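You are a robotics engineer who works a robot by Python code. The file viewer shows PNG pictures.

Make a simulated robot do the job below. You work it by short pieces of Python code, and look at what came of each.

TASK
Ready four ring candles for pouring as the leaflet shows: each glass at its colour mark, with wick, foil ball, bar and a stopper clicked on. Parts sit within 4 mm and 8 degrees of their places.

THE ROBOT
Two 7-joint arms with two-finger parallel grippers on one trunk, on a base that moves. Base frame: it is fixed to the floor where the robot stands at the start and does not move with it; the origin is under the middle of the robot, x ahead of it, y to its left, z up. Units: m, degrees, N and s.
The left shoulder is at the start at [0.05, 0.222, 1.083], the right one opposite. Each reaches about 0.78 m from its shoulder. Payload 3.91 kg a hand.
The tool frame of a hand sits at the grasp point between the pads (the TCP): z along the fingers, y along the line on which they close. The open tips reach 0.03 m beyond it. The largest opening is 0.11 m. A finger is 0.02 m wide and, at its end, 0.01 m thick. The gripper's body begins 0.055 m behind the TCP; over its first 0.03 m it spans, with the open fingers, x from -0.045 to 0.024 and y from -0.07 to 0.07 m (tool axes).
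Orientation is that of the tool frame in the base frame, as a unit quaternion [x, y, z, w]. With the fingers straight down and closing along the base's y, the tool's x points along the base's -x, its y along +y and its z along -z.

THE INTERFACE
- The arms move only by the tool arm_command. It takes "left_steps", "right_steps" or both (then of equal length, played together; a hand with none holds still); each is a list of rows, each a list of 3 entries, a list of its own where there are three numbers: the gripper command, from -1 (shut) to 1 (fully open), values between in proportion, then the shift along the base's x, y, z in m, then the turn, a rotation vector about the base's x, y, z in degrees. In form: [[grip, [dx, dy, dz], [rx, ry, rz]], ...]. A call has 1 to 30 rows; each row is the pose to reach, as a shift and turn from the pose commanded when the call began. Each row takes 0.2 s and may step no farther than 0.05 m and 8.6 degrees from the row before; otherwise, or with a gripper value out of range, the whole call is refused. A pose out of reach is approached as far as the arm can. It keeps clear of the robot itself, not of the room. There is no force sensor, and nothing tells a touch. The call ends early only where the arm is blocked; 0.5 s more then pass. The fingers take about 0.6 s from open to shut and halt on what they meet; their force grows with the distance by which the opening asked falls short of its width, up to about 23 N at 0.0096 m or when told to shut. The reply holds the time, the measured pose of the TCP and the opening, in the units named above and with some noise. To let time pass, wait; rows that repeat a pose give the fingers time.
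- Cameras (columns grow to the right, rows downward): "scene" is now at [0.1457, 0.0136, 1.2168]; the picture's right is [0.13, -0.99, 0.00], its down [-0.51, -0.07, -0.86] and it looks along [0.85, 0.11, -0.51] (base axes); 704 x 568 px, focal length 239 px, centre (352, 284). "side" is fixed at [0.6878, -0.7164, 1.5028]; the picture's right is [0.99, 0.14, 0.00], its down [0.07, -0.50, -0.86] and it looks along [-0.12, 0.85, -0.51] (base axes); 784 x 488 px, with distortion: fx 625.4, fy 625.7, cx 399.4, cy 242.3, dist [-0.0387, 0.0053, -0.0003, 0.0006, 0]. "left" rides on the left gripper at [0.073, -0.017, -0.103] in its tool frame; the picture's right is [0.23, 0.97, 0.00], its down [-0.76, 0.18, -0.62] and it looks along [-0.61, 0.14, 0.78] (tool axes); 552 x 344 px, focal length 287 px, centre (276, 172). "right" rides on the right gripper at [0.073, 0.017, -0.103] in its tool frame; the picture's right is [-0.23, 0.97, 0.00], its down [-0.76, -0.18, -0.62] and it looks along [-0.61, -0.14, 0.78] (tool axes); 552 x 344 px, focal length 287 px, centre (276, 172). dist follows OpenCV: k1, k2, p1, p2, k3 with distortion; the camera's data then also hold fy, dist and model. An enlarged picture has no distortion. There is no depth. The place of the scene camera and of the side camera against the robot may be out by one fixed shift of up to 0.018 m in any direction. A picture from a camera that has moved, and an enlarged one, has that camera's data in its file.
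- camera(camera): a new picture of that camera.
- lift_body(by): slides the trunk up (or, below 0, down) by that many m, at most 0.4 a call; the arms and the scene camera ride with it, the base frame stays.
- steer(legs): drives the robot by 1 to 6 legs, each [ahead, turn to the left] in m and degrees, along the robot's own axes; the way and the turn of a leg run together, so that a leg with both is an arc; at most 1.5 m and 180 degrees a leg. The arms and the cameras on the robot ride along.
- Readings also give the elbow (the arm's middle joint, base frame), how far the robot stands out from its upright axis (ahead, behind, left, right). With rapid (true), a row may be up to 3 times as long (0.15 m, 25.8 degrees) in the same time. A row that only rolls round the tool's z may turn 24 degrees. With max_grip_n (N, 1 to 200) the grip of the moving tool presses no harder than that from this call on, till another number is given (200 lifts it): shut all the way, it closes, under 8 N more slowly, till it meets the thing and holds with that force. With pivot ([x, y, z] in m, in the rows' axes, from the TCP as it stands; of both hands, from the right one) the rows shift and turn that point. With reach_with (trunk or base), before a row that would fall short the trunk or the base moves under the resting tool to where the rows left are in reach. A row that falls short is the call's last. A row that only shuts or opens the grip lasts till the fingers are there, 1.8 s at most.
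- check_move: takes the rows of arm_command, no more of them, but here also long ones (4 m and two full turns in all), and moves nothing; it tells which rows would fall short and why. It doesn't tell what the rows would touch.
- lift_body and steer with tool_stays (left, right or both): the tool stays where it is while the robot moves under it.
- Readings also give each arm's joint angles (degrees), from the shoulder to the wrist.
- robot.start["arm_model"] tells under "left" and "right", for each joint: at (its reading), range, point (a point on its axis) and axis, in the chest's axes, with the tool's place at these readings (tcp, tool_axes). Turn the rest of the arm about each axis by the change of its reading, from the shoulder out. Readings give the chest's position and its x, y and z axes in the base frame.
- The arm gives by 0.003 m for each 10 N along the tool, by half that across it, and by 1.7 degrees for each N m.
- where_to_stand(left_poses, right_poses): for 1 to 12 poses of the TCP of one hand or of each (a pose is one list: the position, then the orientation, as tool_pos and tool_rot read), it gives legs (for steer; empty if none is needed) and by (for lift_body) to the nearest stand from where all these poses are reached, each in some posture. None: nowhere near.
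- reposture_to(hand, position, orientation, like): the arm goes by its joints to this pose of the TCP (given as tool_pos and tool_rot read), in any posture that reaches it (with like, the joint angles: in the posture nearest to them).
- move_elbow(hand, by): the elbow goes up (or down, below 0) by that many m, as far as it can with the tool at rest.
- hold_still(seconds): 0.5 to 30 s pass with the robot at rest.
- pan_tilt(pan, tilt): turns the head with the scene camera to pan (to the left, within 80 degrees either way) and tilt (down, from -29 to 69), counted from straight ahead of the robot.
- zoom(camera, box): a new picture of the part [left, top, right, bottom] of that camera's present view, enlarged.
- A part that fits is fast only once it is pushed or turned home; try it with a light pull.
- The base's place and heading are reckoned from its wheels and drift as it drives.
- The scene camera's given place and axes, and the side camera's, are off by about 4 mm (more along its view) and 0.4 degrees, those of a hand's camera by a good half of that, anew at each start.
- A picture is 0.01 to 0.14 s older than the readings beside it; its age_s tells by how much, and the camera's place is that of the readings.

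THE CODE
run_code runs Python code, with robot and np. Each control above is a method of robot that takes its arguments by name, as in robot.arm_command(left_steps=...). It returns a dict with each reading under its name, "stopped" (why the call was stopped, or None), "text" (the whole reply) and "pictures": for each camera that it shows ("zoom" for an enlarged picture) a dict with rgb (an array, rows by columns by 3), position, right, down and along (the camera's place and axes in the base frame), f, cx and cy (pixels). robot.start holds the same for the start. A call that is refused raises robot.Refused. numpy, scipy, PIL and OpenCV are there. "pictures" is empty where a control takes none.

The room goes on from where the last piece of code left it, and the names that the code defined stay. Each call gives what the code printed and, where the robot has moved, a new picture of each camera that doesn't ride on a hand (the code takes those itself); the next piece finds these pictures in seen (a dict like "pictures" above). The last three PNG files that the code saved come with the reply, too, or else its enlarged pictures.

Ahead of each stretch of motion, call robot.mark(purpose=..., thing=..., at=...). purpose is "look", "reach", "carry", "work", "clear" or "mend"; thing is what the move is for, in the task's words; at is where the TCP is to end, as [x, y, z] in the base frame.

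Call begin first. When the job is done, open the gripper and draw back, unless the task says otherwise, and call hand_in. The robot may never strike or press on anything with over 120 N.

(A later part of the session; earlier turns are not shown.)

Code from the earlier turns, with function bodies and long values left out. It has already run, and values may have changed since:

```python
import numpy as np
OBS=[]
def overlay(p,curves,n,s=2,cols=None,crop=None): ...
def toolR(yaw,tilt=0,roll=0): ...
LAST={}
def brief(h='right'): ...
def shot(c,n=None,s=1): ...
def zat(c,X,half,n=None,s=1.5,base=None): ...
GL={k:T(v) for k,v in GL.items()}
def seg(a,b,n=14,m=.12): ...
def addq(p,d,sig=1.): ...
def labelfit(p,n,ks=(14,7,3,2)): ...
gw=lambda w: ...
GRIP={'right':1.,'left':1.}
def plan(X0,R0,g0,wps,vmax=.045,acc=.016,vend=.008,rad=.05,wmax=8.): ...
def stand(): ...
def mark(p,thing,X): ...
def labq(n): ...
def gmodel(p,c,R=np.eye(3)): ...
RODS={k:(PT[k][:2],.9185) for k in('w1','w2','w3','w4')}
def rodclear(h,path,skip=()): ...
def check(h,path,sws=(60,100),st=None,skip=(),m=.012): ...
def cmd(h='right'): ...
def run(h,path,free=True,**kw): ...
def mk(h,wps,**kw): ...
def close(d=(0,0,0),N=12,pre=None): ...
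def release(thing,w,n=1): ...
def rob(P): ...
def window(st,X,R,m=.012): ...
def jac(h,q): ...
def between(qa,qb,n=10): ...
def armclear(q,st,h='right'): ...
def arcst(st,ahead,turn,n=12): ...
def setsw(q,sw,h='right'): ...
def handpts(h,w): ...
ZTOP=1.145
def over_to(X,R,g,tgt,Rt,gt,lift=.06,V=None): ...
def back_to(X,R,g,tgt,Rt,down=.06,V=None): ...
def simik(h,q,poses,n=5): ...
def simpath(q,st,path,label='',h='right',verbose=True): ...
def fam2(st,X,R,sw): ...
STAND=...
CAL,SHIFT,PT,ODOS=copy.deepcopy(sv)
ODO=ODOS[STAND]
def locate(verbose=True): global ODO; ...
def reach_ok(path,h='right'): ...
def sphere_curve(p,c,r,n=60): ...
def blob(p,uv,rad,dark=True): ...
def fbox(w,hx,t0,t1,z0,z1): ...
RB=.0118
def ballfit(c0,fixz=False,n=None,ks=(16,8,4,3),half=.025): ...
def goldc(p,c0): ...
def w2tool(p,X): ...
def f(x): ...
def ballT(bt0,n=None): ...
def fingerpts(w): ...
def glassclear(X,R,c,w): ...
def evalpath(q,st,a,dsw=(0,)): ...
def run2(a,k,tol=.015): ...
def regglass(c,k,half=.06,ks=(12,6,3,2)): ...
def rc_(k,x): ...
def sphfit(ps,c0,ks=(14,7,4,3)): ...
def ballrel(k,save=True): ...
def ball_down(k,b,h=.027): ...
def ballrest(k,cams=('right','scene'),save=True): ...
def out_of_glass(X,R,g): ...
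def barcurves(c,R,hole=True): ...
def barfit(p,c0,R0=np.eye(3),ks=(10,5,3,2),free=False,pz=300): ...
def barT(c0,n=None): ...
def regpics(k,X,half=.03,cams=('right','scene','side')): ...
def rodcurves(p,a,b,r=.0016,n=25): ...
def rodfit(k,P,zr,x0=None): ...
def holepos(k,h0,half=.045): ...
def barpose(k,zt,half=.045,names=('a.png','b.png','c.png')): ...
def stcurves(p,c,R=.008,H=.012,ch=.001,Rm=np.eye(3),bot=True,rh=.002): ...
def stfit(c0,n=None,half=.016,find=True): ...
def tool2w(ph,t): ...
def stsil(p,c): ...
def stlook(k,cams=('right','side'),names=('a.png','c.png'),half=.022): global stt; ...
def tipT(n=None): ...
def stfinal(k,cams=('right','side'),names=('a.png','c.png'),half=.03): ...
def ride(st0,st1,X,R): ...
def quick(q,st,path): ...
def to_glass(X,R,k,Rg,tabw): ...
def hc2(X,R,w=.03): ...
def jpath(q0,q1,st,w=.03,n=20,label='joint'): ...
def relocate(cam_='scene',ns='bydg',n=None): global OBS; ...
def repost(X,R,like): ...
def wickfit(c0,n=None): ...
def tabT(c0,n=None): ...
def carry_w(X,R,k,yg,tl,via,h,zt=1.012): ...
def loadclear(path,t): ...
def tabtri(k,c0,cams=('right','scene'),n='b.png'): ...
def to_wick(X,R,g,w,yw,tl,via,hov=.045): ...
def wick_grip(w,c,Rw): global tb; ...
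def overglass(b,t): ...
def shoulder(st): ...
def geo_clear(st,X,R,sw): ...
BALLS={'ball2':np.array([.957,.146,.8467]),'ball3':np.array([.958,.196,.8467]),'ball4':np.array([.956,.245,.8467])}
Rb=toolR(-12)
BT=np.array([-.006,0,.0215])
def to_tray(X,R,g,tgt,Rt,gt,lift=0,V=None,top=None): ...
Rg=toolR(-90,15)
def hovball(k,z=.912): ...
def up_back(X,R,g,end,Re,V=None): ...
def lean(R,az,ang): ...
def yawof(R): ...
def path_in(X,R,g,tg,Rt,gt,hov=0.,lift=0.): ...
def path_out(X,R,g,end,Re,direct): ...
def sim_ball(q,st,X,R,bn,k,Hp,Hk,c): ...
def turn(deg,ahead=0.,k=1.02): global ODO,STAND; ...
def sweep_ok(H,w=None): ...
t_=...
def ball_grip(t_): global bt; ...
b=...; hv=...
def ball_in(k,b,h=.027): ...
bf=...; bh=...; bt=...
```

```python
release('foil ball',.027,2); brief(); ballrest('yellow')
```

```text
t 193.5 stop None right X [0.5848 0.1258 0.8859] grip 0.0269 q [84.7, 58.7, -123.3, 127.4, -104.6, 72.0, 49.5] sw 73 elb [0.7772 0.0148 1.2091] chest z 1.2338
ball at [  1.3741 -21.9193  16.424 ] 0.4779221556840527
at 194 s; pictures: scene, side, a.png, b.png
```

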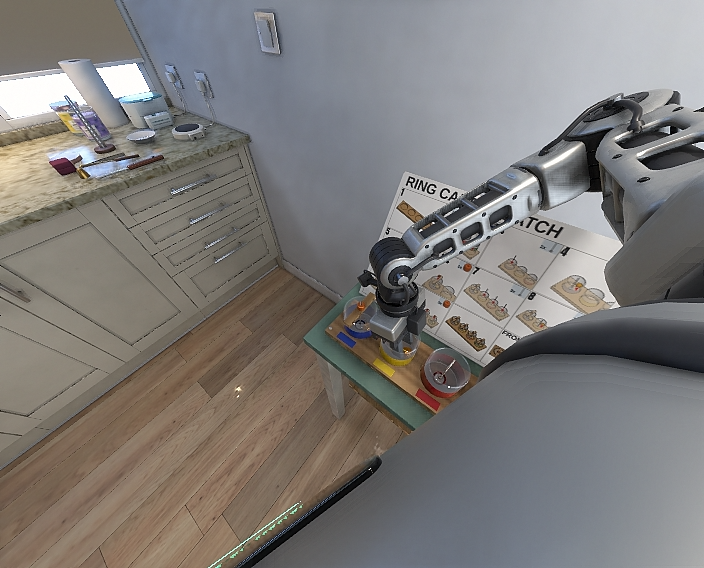

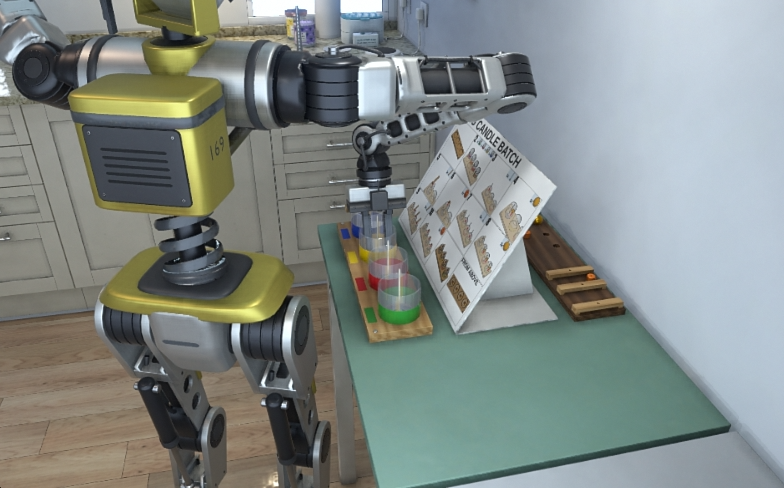

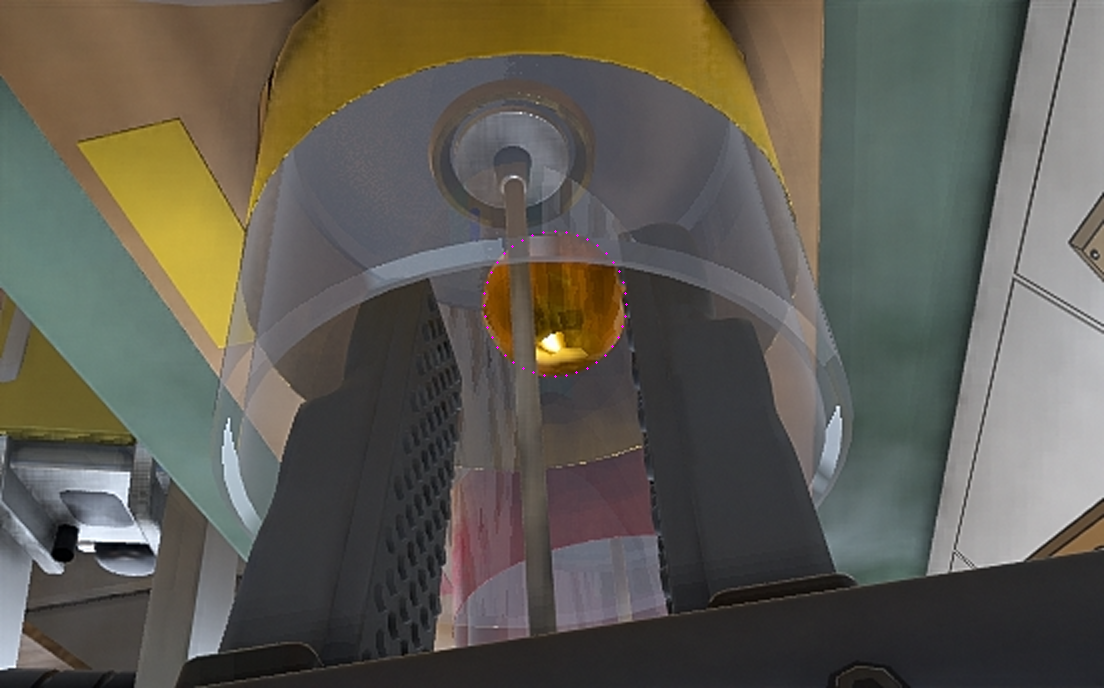

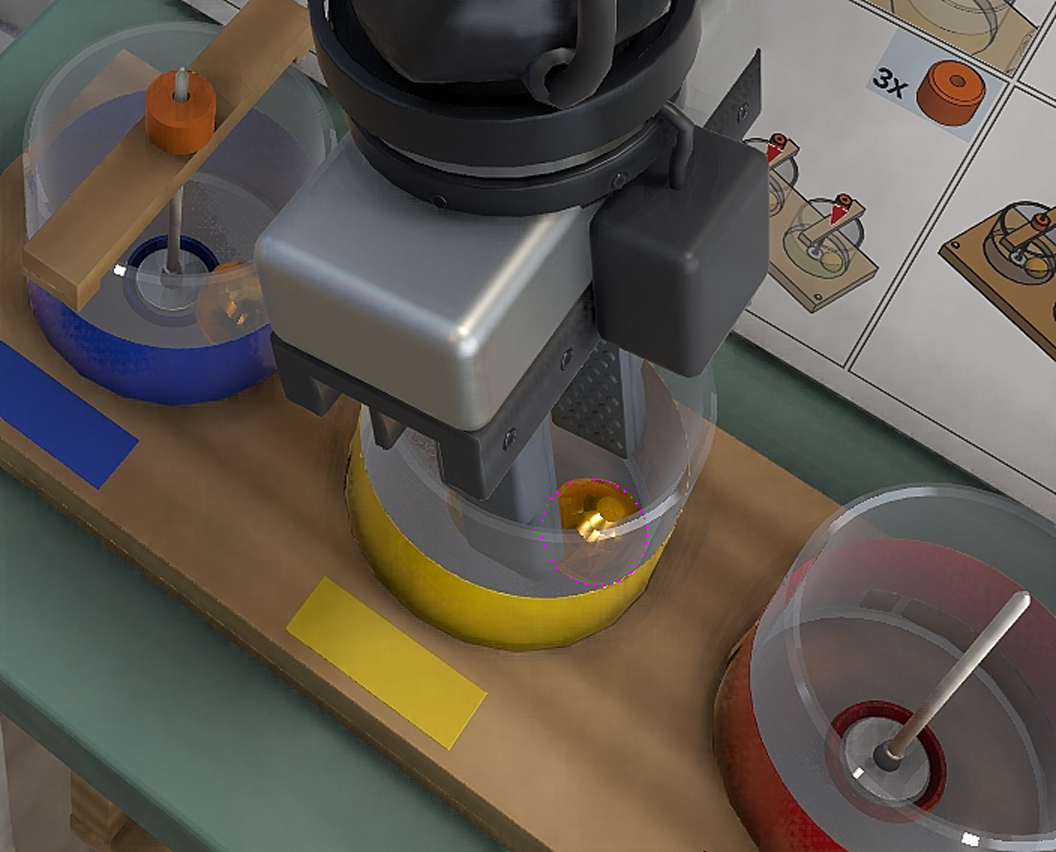

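```python
BALLS['ball3']=np.array([.9571,.1958,.8467]); BALLS['ball4']=np.array([.957,.2453,.8467])
st0=stand(); q0=np.array(LAST['right_joint angles']); X,R=cmd()
a=plan(X,R,GRIP['right'],[(X+[0,0,.085],R,None,.012),(X+[.008,.012,.115],R,None)],vmax=.03,acc=.008,vend=.02); ql,_,_=simpath(q0,st0,a,'out'); Xl=a[-1][0]; print(rodclear('right',a))
for H3,Hr,H4,Hg in((80,40,88,22),(78,42,90,24)):
    s=(ql,st0,Xl,R)
    for bn,k,Hp,Hk in[('ball3','red',H3,Hr),('ball4','green',H4,Hg)]:
        print(bn,k,Hp,Hk); s=sim_ball(*s,bn,k,Hp,Hk,st0[:2])
```

```text
out        n6 arm 0.055(r0) 0.167 hand 0.059 0.358 lim 9(J4 r4) sing 25 err 0.000 sw 73..80 end 80 [ 101.   65. -114.  134.  -86.   87.   46.]
{'blue': np.float64(0.026), 'yellow': np.float64(0.01), 'red': np.float64(0.066), 'green': np.float64(0.16)}
ball3 red 80 40
 in        n19 arm 0.021(r18) 0.026 hand 0.020 0.018 lim 5(J4 r2) sing 0 err 0.000 sw 53..109 end 53 [  86.   79. -127.   58.  -66.   55. -116.]
 carry     n14 arm 0.029(r0) 0.026 hand 0.019 0.018 lim 7(J6 r9) sing 1 err 0.000 sw 57..108 end 97 [ 119.   86. -102.  122.  -80.  103.   -5.]
    after turn [ 0.746  -0.0863  1.125 ]
 hover     n9 arm 0.085(r8) 0.208 hand 0.048 0.212 lim 10(J4 r4) sing 5 err 0.000 sw 76..95 end 76 [  90.   41. -118.  128.  -98.   80.   38.]
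 in/out    n8 arm 0.061(r2) 0.208 hand 0.053 0.364 lim 12(J4 r7) sing 47 err 0.000 sw 75..77 end 77 [  99.   43. -112.  132.  -87.   86.   37.]
ball4 green 88 22
 in        n20 arm 0.020(r19) 0.026 hand 0.019 0.018 lim 3(J4 r3) sing 0 err 0.000 sw 47..113 end 47 [  89.   82. -135.   54.  -58.   54. -118.]
 carry     n14 arm 0.028(r0) 0.026 hand 0.019 0.018 lim 2(J6 r10) sing 1 err 0.000 sw 52..114 end 106 [ 123.  100. -101.  127.  -81.  110.  -26.]
    after turn [ 0.6655 -0.29    1.125 ]
 hover     n10 arm 0.147(r9) 0.267 hand 0.080 0.285 lim 5(J4 r3) sing 2 err 0.000 sw 75..103 end 75 [  92.   38. -119.  129. -101.   81.   24.]
 in/out    n8 arm 0.126(r2) 0.266 hand 0.055 0.365 lim 11(J4 r7) sing 50 err 0.000 sw 74..76 end 76 [ 100.   40. -113.  133.  -90.   87.   23.]
ball3 red 78 42
 in        n19 arm 0.019(r18) 0.026 hand 0.019 0.018 lim 6(J4 r2) sing 1 err 0.000 sw 54..107 end 54 [  83.   76. -123.   57.  -67.   56. -115.]
 carry     n14 arm 0.028(r0) 0.026 hand 0.018 0.018 lim 9(J6 r9) sing 0 err 0.000 sw 58..106 end 95 [ 118.   83. -103.  121.  -79.  101.   -2.]
    after turn [ 0.7499 -0.0526  1.125 ]
 hover     n9 arm 0.082(r8) 0.203 hand 0.044 0.209 lim 10(J4 r4) sing 8 err 0.000 sw 76..93 end 76 [  90.   44. -118.  130.  -99.   80.   39.]
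 in/out    n8 arm 0.059(r2) 0.203 hand 0.053 0.364 lim 10(J4 r7) sing 44 err 0.000 sw 75..78 end 78 [  99.   46. -112.  134.  -87.   86.   38.]
ball4 green 90 24
 in        n20 arm 0.021(r19) 0.026 hand 0.019 0.018 lim 2(J4 r3) sing 1 err 0.000 sw 46..116 end 46 [  95.   84. -142.   54.  -57.   53. -119.]
 carry     n14 arm 0.028(r0) 0.026 hand 0.019 0.018 lim 0(J6 r10) sing 3 err 0.000 sw 53..116 end 108 [122. 104. -99. 128. -82. 112. -26.]
    after turn [ 0.6655 -0.29    1.125 ]
 hover     n10 arm 0.144(r9) 0.262 hand 0.080 0.285 lim 3(J4 r4) sing 1 err 0.000 sw 76..105 end 76 [  91.   41. -119.  131. -102.   82.   26.]
 in/out    n8 arm 0.123(r2) 0.260 hand 0.055 0.365 lim 9(J4 r7) sing 47 err 0.000 sw 75..77 end 77 [  99.   43. -112.  135.  -90.   87.   25.]
at 194 s; pictures: none, as the robot has not moved
```

```python
mark('clear','foil ball',Xl)
if reach_ok(a) and run('right',a):
    brief(); tg=BALLS['ball3']-Rb@BT; mark('reach','foil ball',tg)
    if sweep_ok(80):
        r=turn(80-stand()[2]); relocate(ns='byd',n='a.png')
        st=stand(); q=np.array(LAST['right_joint angles']); X,R=cmd()
        a=path_in(X,R,GRIP['right'],tg,Rb,gw(.036),hov=.03); q1,_,_=simpath(q,st,a,'in'); simpath(q1,st,plan(a[-1][0],Rb,gw(.036),[(tg,Rb,None)]),'down')
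        print(np.round(evalpath(q,st,a,(-6,0,6,12)),3)); check('right',a,sws=())
```

```text
t 195.2 stop None right X [0.5927 0.138  0.9999] grip 0.0269 q [99.2, 65.5, -112.3, 134.8, -86.1, 87.6, 45.9] sw 81 elb [ 0.7847 -0.0151  1.2489] chest z 1.2338
sweep [0.107 0.359 0.091 0.166 0.043]
turned 11.799999999999997 None stand [ 0.2655 -0.0134 80.2761  1.2349]
{'b': np.float64(0.21), 'y': np.float64(0.48), 'd': np.float64(0.0)}
{'b': np.float64(0.16), 'y': np.float64(0.53), 'd': np.float64(0.0)}
odo [ 6.0679 -9.7923  0.9374 35.5685] rms 0.9559200737167269 stand [ 0.2638 -0.0136 79.9071  1.2363]
in         n18 arm 0.036(r17) 0.026 hand 0.023 0.018 lim 5(J4 r2) sing 0 err 0.000 sw 59..109 end 59 [  91.   82. -125.   62.  -72.   60. -113.]
down       n2 arm 0.021(r1) 0.026 hand 0.066 0.018 lim 21(J3 r1) sing 10 err 0.000 sw 52..55 end 52 [  84.   78. -126.   58.  -65.   55. -116.]
[[  0.026   0.425   5.037   0.     55.242 101.425  80.715]
 [  0.026   0.368   5.306   0.     59.394  90.997  82.135]
 [  0.026   0.341   5.303   0.     63.038  78.334  82.994]
 [  0.026   0.341   5.3     0.     66.342  64.534  83.328]]
rows 18 hand leaf 0.023 wall 0.018 | {'blue': 0.057, 'yellow': 0.079, 'red': 0.158, 'green': 0.249} | every row is in reach
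at 196 s; pictures: scene, side, a.png
```

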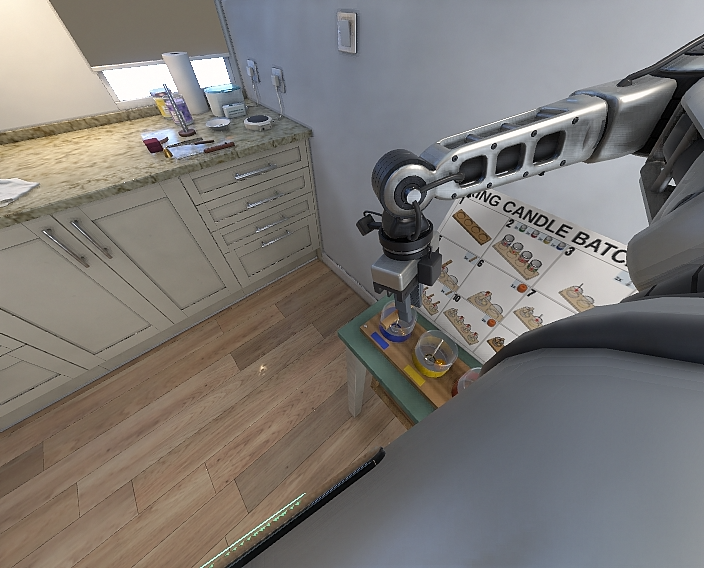

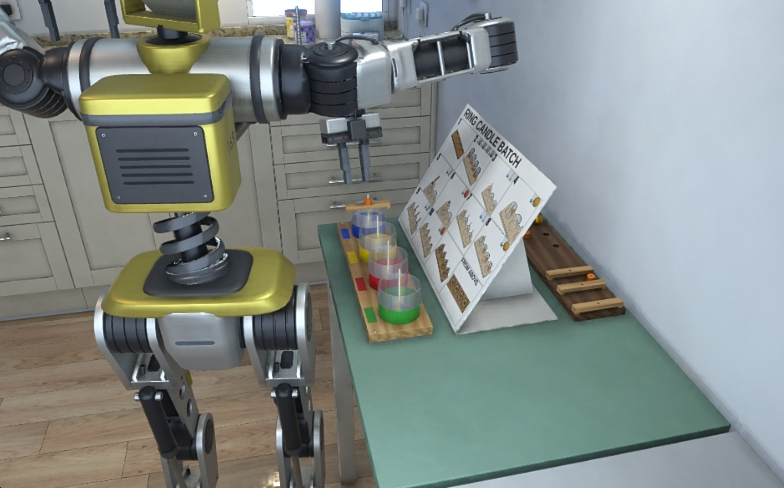

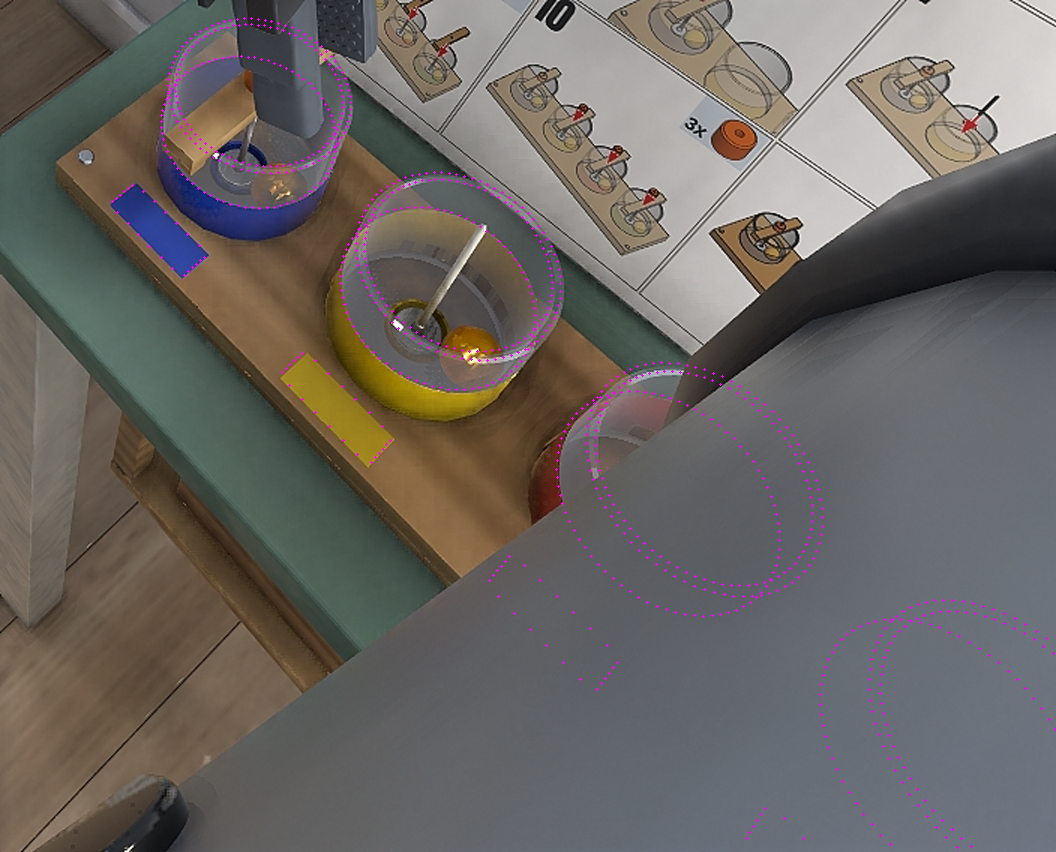

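```python
def relocate(cam_='scene',ns='bydg',n=None):
    global ODO
    o0=ODOS[STAND].copy(); o0[2]=-.0005
    for it in range(2):
        base=shot(cam_); OBS[:]=[o for o in OBS if not(o[0]==cam_ and o[1]['stand']==STAND)]; es={}
        for nm in ns:
            p=zat(cam_,labq(nm).mean(0),.05,base=base); d,e=labelfit(p,nm,ks=(22,9,3,2) if it==0 else (8,5,3,2)); es[nm]=round(float(e),2)
            if d is not None and .01<e<1.5: addq(p,d,2.)
        ODOS[STAND]=o0.copy(); ODO=ODOS[STAND]; print(es); locate(verbose=it==1)
    if n:
        p=zat(cam_,np.array([.58,.08,.85]),.16); overlay(p,[np.concatenate([seg(labq(k)[i],labq(k)[(i+1)%4],6) for i in range(4)]) for k in 'bydg']+sum([gmodel(p,GL[k]) for k in GL],[]),n,1.5)
relocate(ns='by')
def go_ball(bn):
    st=stand(); q=np.array(LAST['right_joint angles']); X,R=cmd(); tg=BALLS[bn]-Rb@BT
    a=path_in(X,R,GRIP['right'],tg,Rb,gw(.036),hov=.03); q1,cl,_=simpath(q,st,a,'in'); _,cl2,_=simpath(q1,st,plan(a[-1][0],Rb,gw(.036),[(tg,Rb,None)]),'down')
    ev=evalpath(q,st,a,(-6,0,6,12)); print(np.round(ev,3).tolist())
    if not(check('right',a,sws=()) and cl2>.013 and ev[:,0].min()>.015 and ev[:,3].max()<.003): return None
    mark('reach','foil ball',tg)
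    if not run('right',a): return None
    brief(); print(armclear(LAST['right_joint angles'],stand()))
    b_,e,p=ballfit(BALLS[bn].copy(),n='b.png'); t_=w2tool(p,b_); print(b_,e,t_); return t_ if e<1 and np.abs(t_-BT-[0,0,.03]).max()<.007 else None
t_=go_ball('ball3')
if t_ is not None and ball_grip(t_): print('ok')
```

```text
{'b': 0.19, 'y': 0.44}
{'b': 0.18, 'y': 0.44}
odo [  8.062  -10.5654  -0.4829  39.93  ] rms 0.29120748947166497 stand [ 0.2654 -0.0139 80.157   1.2349]
in         n18 arm 0.036(r17) 0.026 hand 0.023 0.018 lim 5(J4 r2) sing 1 err 0.000 sw 60..109 end 60 [  92.   83. -125.   63.  -73.   60. -113.]
down       n2 arm 0.022(r1) 0.026 hand 0.066 0.018 lim 20(J3 r1) sing 9 err 0.000 sw 52..56 end 52 [  85.   79. -127.   59.  -66.   55. -116.]
[[0.026, 1.075, 4.525, 0.0, 56.012, 102.774, 81.518], [0.026, 0.974, 5.183, 0.0, 59.919, 91.944, 82.886], [0.026, 0.877, 5.18, 0.0, 63.254, 78.995, 83.694], [0.026, 0.85, 5.177, 0.0, 66.232, 65.011, 84.012]]
rows 18 hand leaf 0.023 wall 0.018 | {'blue': 0.056, 'yellow': 0.078, 'red': 0.159, 'green': 0.25} | every row is in reach
t 200.5 stop None right X [0.9488 0.1953 0.8985] grip 0.0356 q [84.0, 82.7, -116.7, 62.5, -74.1, 61.1, -112.4] sw 62 elb [ 0.7926 -0.0034  1.224 ] chest z 1.239
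(np.float64(0.03374055022640779), np.float64(0.0298836302744782), array([0.789 , 0.0005, 1.2238]))
[0.9572 0.1952 0.8439] 0.4770754912690017 [-0.0082  0.0007  0.0518]
down       n4 arm 0.019(r3) 0.024 hand 0.061 0.016 lim 29(J3 r3) sing 8 err 0.000 sw 54..60 end 54 [  78.   79. -118.   57.  -67.   56. -116.]
ball in tool [-0.005 -0.001  0.022] 0.4854639077077101
t 202.9 stop None right X [0.9524 0.1955 0.8686] grip 0.0228 q [77.8, 78.8, -117.6, 57.4, -68.1, 56.1, -115.8] sw 55 elb [0.789  0.013  1.2119] chest z 1.239
held [-0.0056  0.0003  0.0219] 0.6307626813429359
ok
at 203 s; pictures: scene, side, b.png, a.png
```

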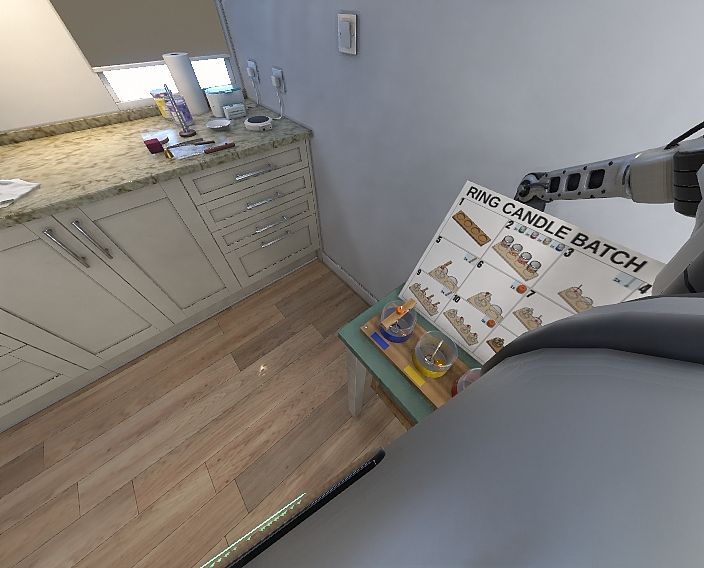

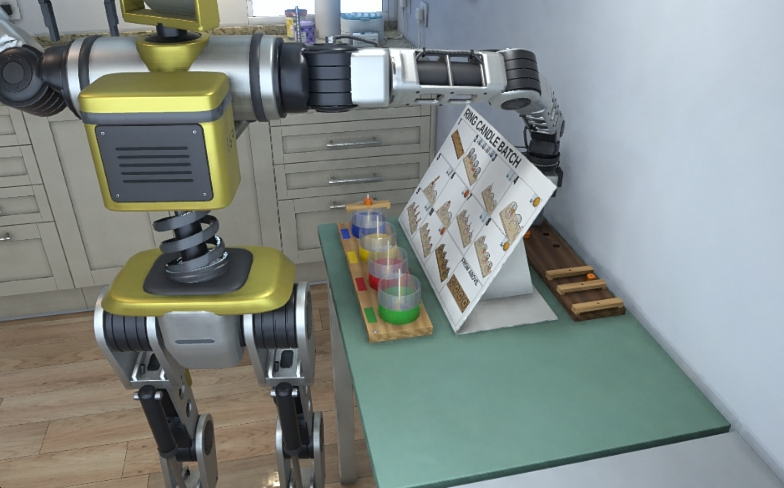

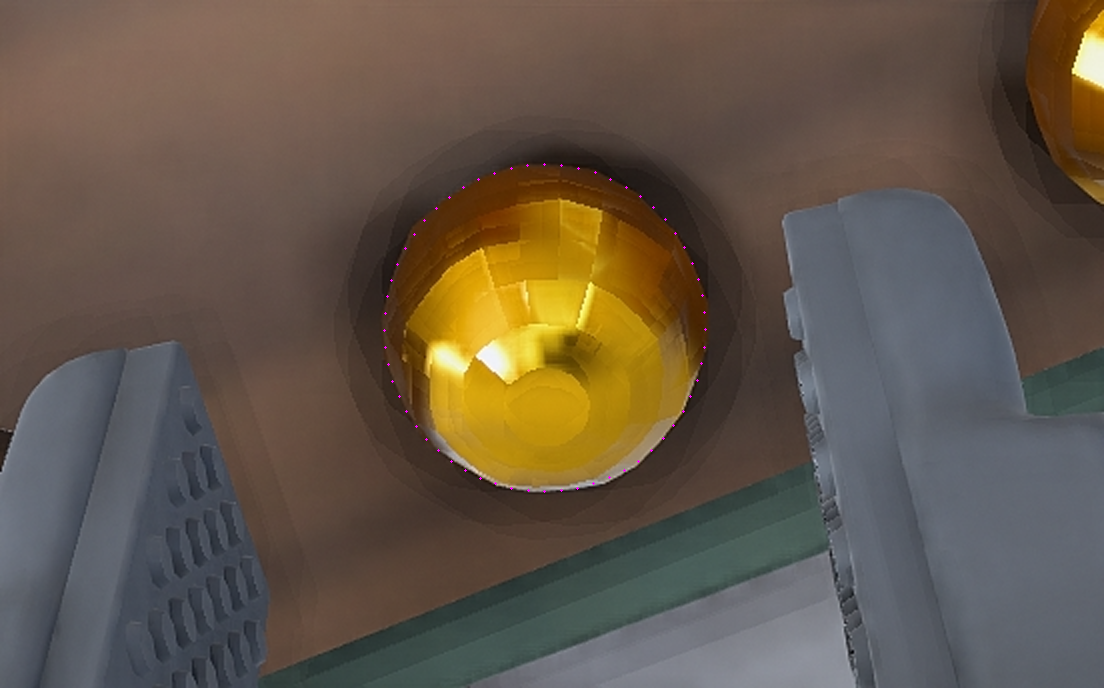

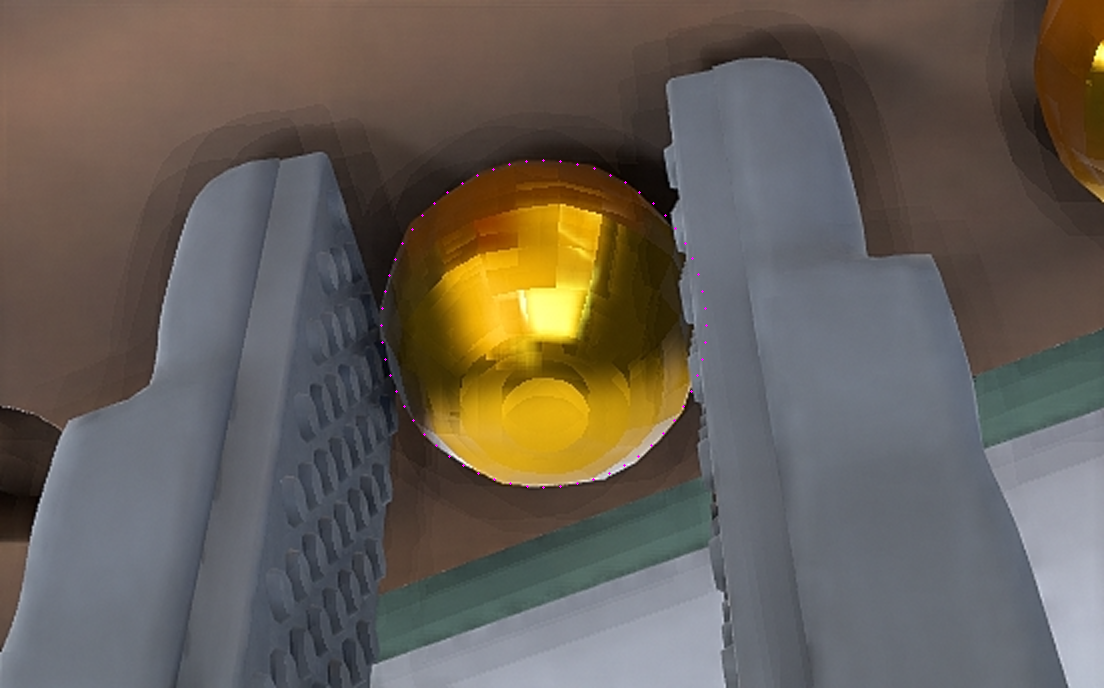

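```python
def carry_turn(hv,Rk,Hk,t,rl,w,up=.085,thing='foil ball',go=True,V=None):
    """up from the tray, over the leaflet, to where a turn to Hk leaves the hand above hv"""
    st=stand(); q=np.array(LAST['right_joint angles']); X,R=cmd(); st2=(st[0],st[1],Hk,st[3])
    C,Rc=ride(st2,st,hv+[0,0,up],Rk); top=np.array([min(X[0],.945),X[1],ZTOP+.008]); V=np.array([.70,max(X[1],C[1])+.03,1.14]) if V is None else V
    b=plan(X,R,-1.,[(np.r_[X[:2],1.04],R,None,.03),(top,lean(R,45,8),None,.06),(V,lean(toolR(yawof(R)*.4+yawof(Rc)*.6),70,6),None,.1),(C,Rc,None)],vend=.012)
    bw=[(x_,r_,gw(w)) for x_,r_,g in b]; q1,cl,lim=simpath(q,st,bw,'carry'); ev=evalpath(q,st,b,(-4,0,4)); print(C,np.round(ev,3).tolist())
    q2,cl2,lim2=simpath(q1,st2,plan(hv+[0,0,up],Rk,gw(w),[(hv,Rk,None)]),'hover'); dl=loadclear(b,t)[1]-rl; print('load',round(dl,3))
    ok=check('right',bw,sws=()) and dl>.012 and ev[:,0].min()>.012 and ev[:,3].max()<.003 and q1[1]<90
    if ok and go:
        mark('carry',thing,hv); ok=run('right',b); brief()
    return ok
hv=np.r_[GL['red'][:2]+[0,-.021],.912]-Rg@bt
carry_turn(hv,Rg,41,bt,RB,.023,go=False)
```

```text
carry      n19 arm 0.028(r0) 0.025 hand 0.026 0.017 lim 8(J4 r15) sing 1 err 0.000 sw 58..107 end 83 [  94.   47. -103.  134.  -86.   93.   37.]
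[0.489  0.2195 1.0167] [[0.025, 0.559, 7.608, 0.0, 76.227, 102.557, 45.266], [0.025, 0.517, 7.606, 0.0, 83.058, 94.031, 47.18], [0.025, 0.5, 7.604, 0.0, 90.381, 84.261, 48.139]]
hover      n4 arm 0.069(r3) 0.207 hand 0.079 0.364 lim 11(J4 r0) sing 43 err 0.000 sw 82..83 end 82 [  83.   45. -111.  129. -101.   85.   37.]
load 0.02
rows 19 hand leaf 0.026 wall 0.017 | {'blue': 0.089, 'yellow': 0.124, 'red': 0.195, 'green': 0.28} | every row is in reach
at 203 s; pictures: scene, side
```

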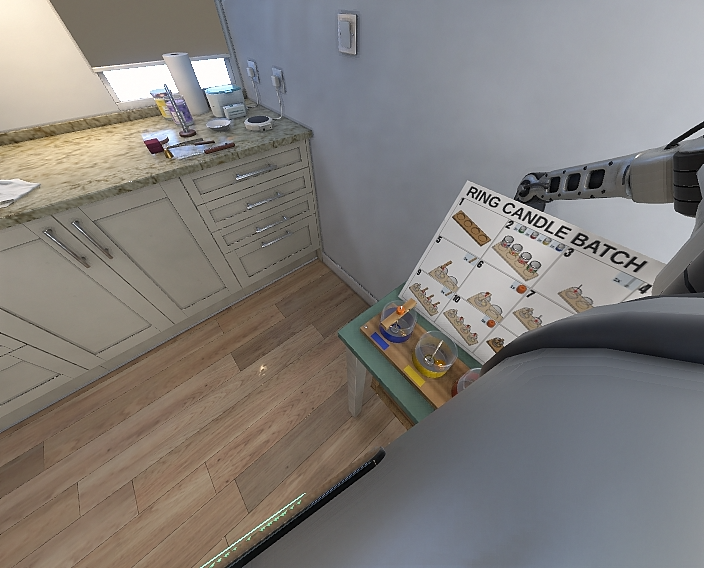

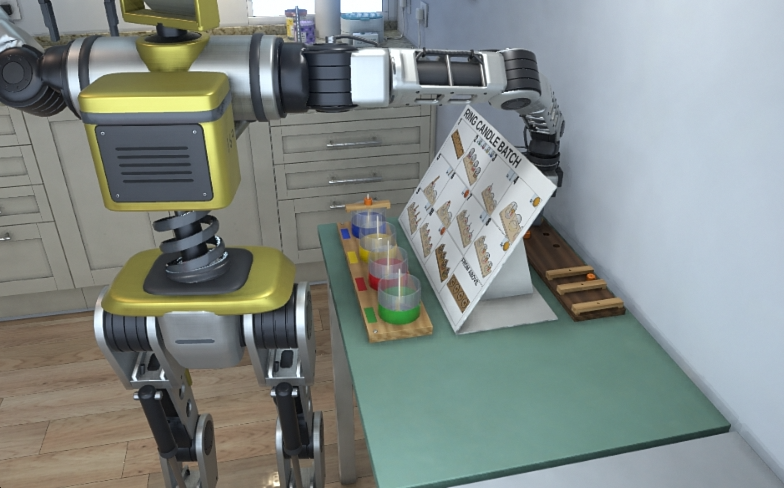

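```python
if carry_turn(hv,Rg,41,bt,RB,.023) and sweep_ok(41):
    turn(41-stand()[2]); relocate(n='a.png'); brief(); print(hv, ballT(bt))
```

```text
carry      n19 arm 0.028(r0) 0.025 hand 0.026 0.017 lim 8(J4 r15) sing 1 err 0.000 sw 58..107 end 83 [  94.   47. -103.  134.  -86.   93.   37.]
[0.489  0.2195 1.0167] [[0.025, 0.559, 7.608, 0.0, 76.227, 102.557, 45.266], [0.025, 0.517, 7.606, 0.0, 83.058, 94.031, 47.18], [0.025, 0.5, 7.604, 0.0, 90.381, 84.261, 48.139]]
hover      n4 arm 0.069(r3) 0.207 hand 0.079 0.364 lim 11(J4 r0) sing 43 err 0.000 sw 82..83 end 82 [  83.   45. -111.  129. -101.   85.   37.]
load 0.02
rows 19 hand leaf 0.026 wall 0.017 | {'blue': 0.089, 'yellow': 0.124, 'red': 0.195, 'green': 0.28} | every row is in reach
t 207.2 stop None right X [0.4862 0.2179 1.0181] grip 0.0228 q [98.0, 45.4, -106.9, 134.4, -84.5, 89.8, 38.2] sw 80 elb [0.7285 0.1788 1.2618] chest z 1.2364
sweep [0.124 0.367 0.108 0.187 0.059]
turned -37.599999999999994 None stand [ 0.2644 -0.0147 41.805   1.2358]
{'b': 0.13, 'y': 0.55, 'd': 0.14, 'g': 0.2}
{'b': 0.12, 'y': 0.48, 'd': 0.14, 'g': 0.22}
odo [ 6.7072 -5.8879 -0.5173 28.8164] rms 0.2330806340456392 stand [ 0.2648 -0.0128 41.9202  1.2358]
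t 209.7 stop None right X [0.583  0.0342 1.0171] grip 0.0228 q [97.9, 45.5, -106.9, 134.2, -84.5, 89.9, 38.0] sw 80 elb [ 0.7467 -0.1453  1.2612] chest z 1.2363
[0.5859 0.0248 0.9317] (array([-0.0056,  0.0003,  0.0222]), np.float64(0.710260550128195))
at 210 s; pictures: scene, side, a.png
```

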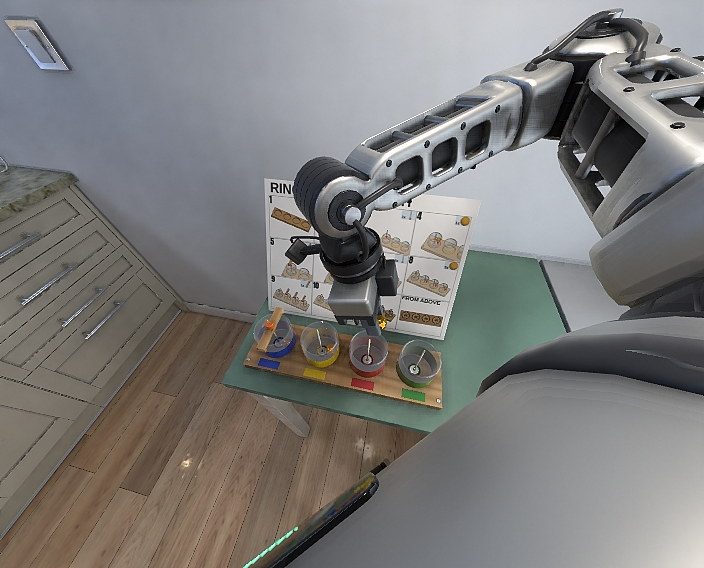

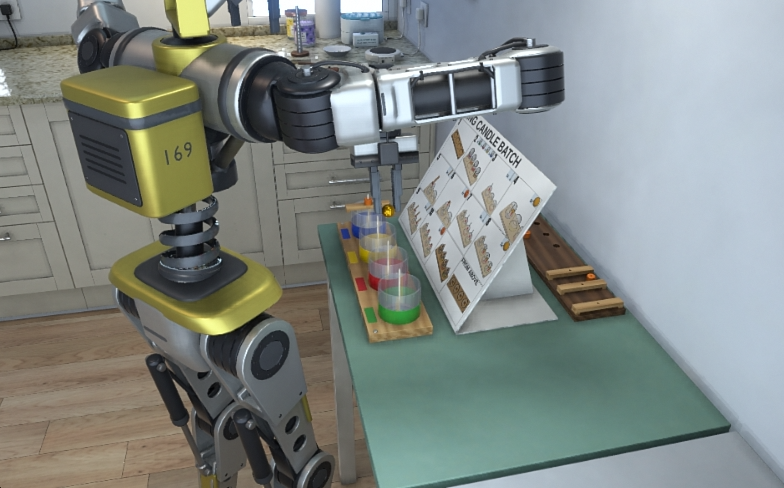

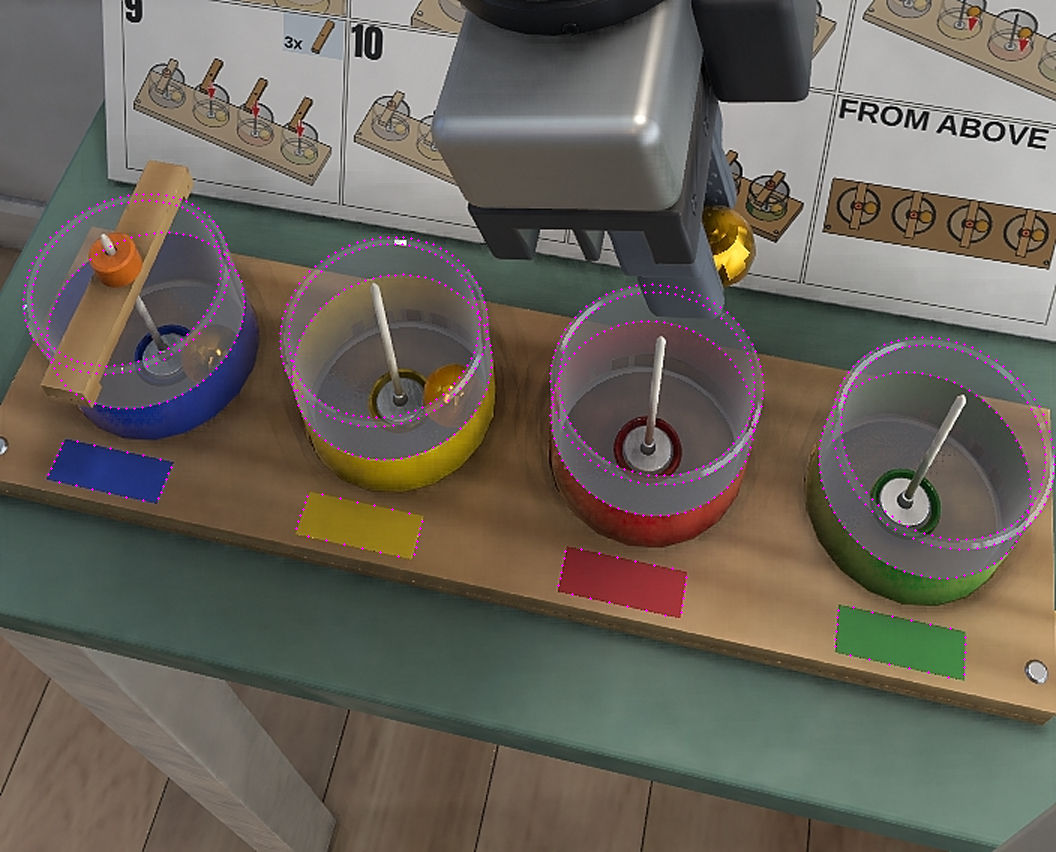

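```python
def ball_hover(k):
    global bt
    X,R=cmd(); hv=np.r_[GL[k][:2]+[0,-.0205],.912]-Rg@bt
    a=plan(X,R,-1.,[(hv+[0,0,.045],Rg,None,.02),(hv,Rg,None)],vmax=.03,acc=.012,vend=.006)
    if not(check('right',[(x_,r_,gw(.023)) for x_,r_,g in a],sws=()) and run('right',a)): return None
    brief(); bt,e=ballT(bt); print(bt,e); return ballrel(k)
bh,bf=ball_hover('red')
```

```text
rows 5 hand leaf 0.079 wall 0.364 | {'blue': 0.104, 'yellow': 0.064, 'red': 0.01, 'green': 0.07} | every row is in reach
t 211.1 stop None right X [0.5841 0.0251 0.9314] grip 0.0228 q [86.3, 44.7, -114.7, 129.8, -100.5, 82.9, 38.4] sw 79 elb [ 0.7463 -0.139   1.2154] chest z 1.2364
[-0.0057  0.0002  0.0224] 0.667144343217562
right [-1.2258  0.3916 -1.0927] 0.25
scene [-0.0235  0.1104  0.0235] 0.24
side [-0.0236 -0.0495  0.0386] 0.23
hand [  0.1858 -20.0381  79.1453] fixed [  0.6645 -18.1954  78.2359] 0.45874093588174214
at 211 s; pictures: scene, side, a.png, b.png, c.png
```

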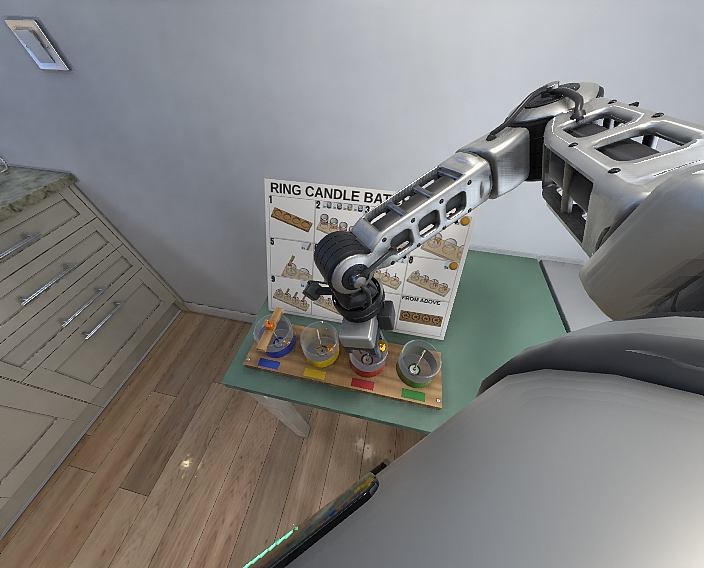

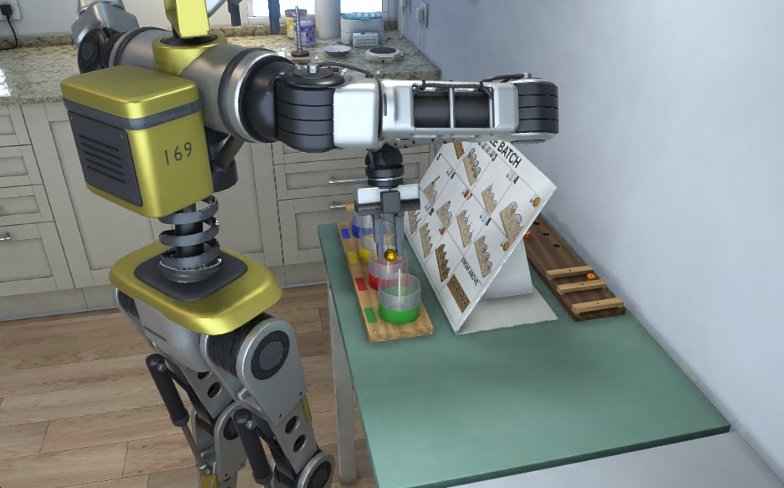

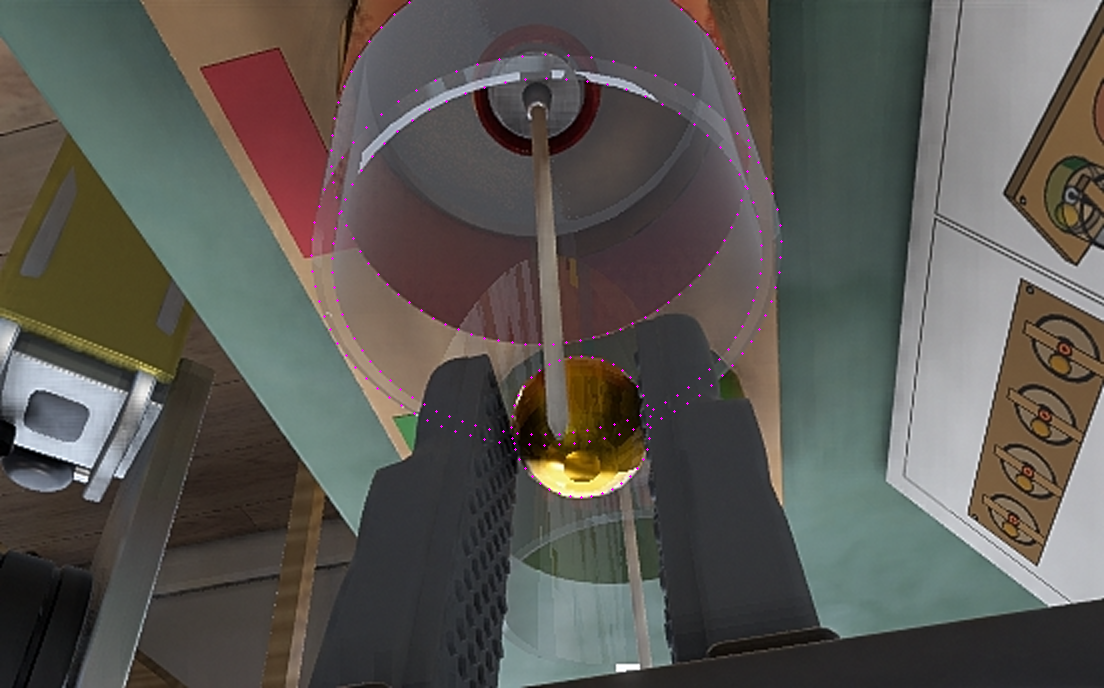

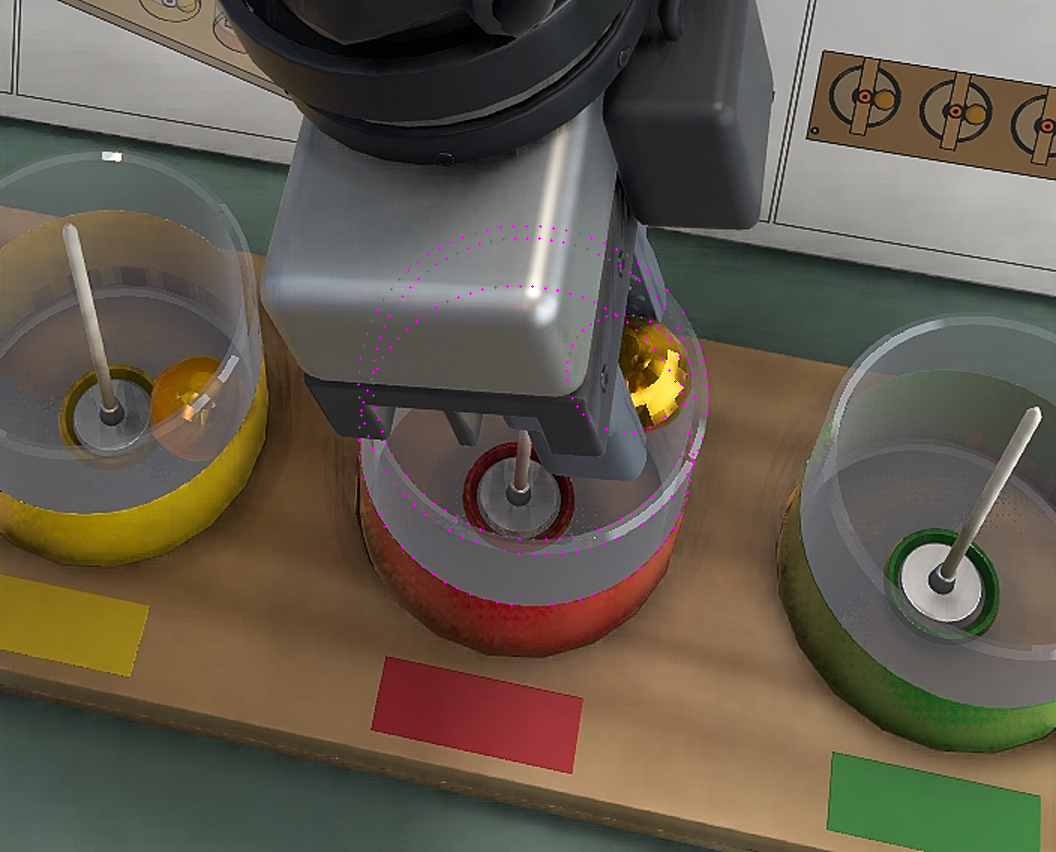

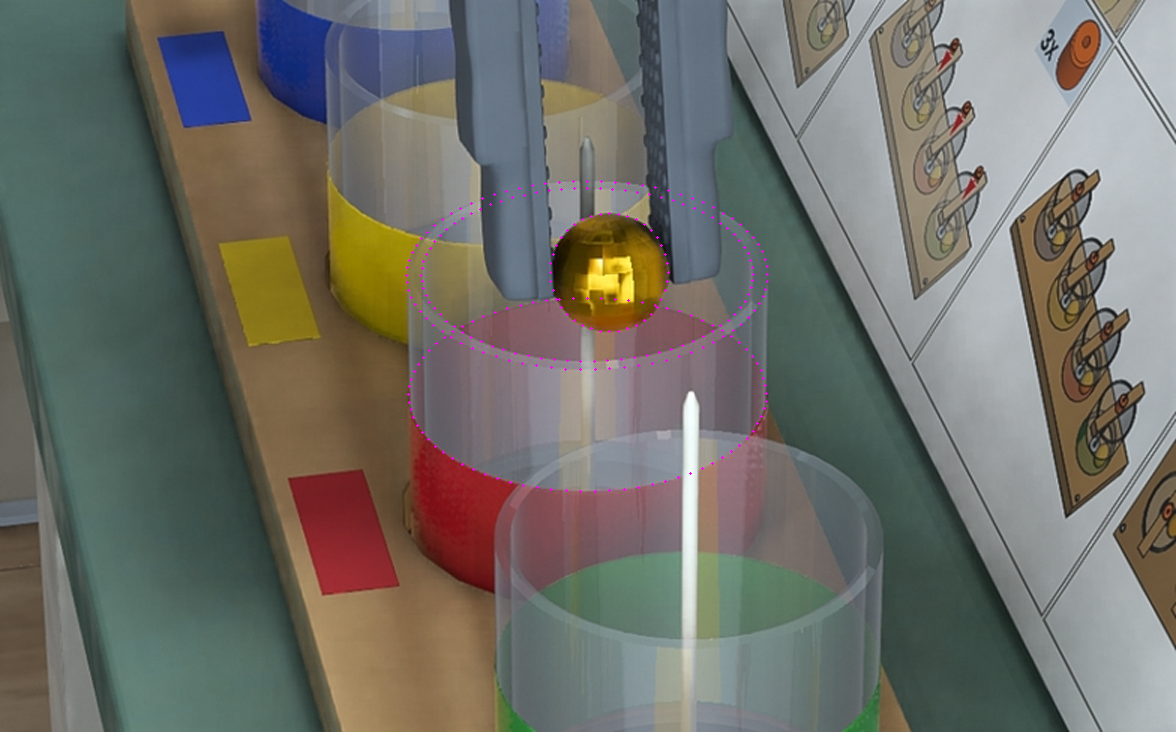

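```python
def ball_set(k,b):
    global bt
    if not ball_in(k,b): return False
    bt,e=ballT(bt); print(bt,e); bh,bf=ballrel(k); d=(bh-GL[k])*1000
    if abs(d[0])<1.5 and -19.5<d[1]<-15 and d[2]<35:
        release('foil ball',.027,2); brief(); ballrest(k); return True
    print('not released'); return False
ball_set('red',(bh+bf)/2)
```

```text
{'blue': np.float64(0.075), 'yellow': np.float64(0.019), 'red': np.float64(0.008), 'green': np.float64(0.062)}
in         n5 arm 0.052(r4) 0.205 hand 0.056 0.365 lim 15(J4 r0) sing 46 err 0.000 sw 78..79 end 78 [  81.   42. -118.  124. -107.   79.   38.]
t 212.5 stop None right X [0.585  0.0286 0.882 ] grip 0.0228 q [81.4, 41.6, -118.6, 124.4, -106.4, 78.1, 38.4] sw 78 elb [ 0.7448 -0.1281  1.19  ] chest z 1.2342
[-0.0059  0.0002  0.0225] 0.753320480498917
right [-2.0609  0.3748 -1.5972] 0.26
scene [ 0.0036  0.113  -0.0455] 0.25
side [-0.0308 -0.0656  0.061 ] 0.25
hand [  0.1067 -17.6119  31.3947] fixed [  0.1725 -17.6536  31.4752] 0.5869552960664179
t 213.0 stop None right X [0.5851 0.0284 0.8821] grip 0.027 q [81.4, 41.7, -118.6, 124.4, -106.3, 78.1, 38.6] sw 78 elb [ 0.7448 -0.1281  1.19  ] chest z 1.2342
ball at [ -0.9925 -22.2713  16.74  ] 0.45395159879080293
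at 213 s; pictures: scene, side, c.png, a.png, b.png
```

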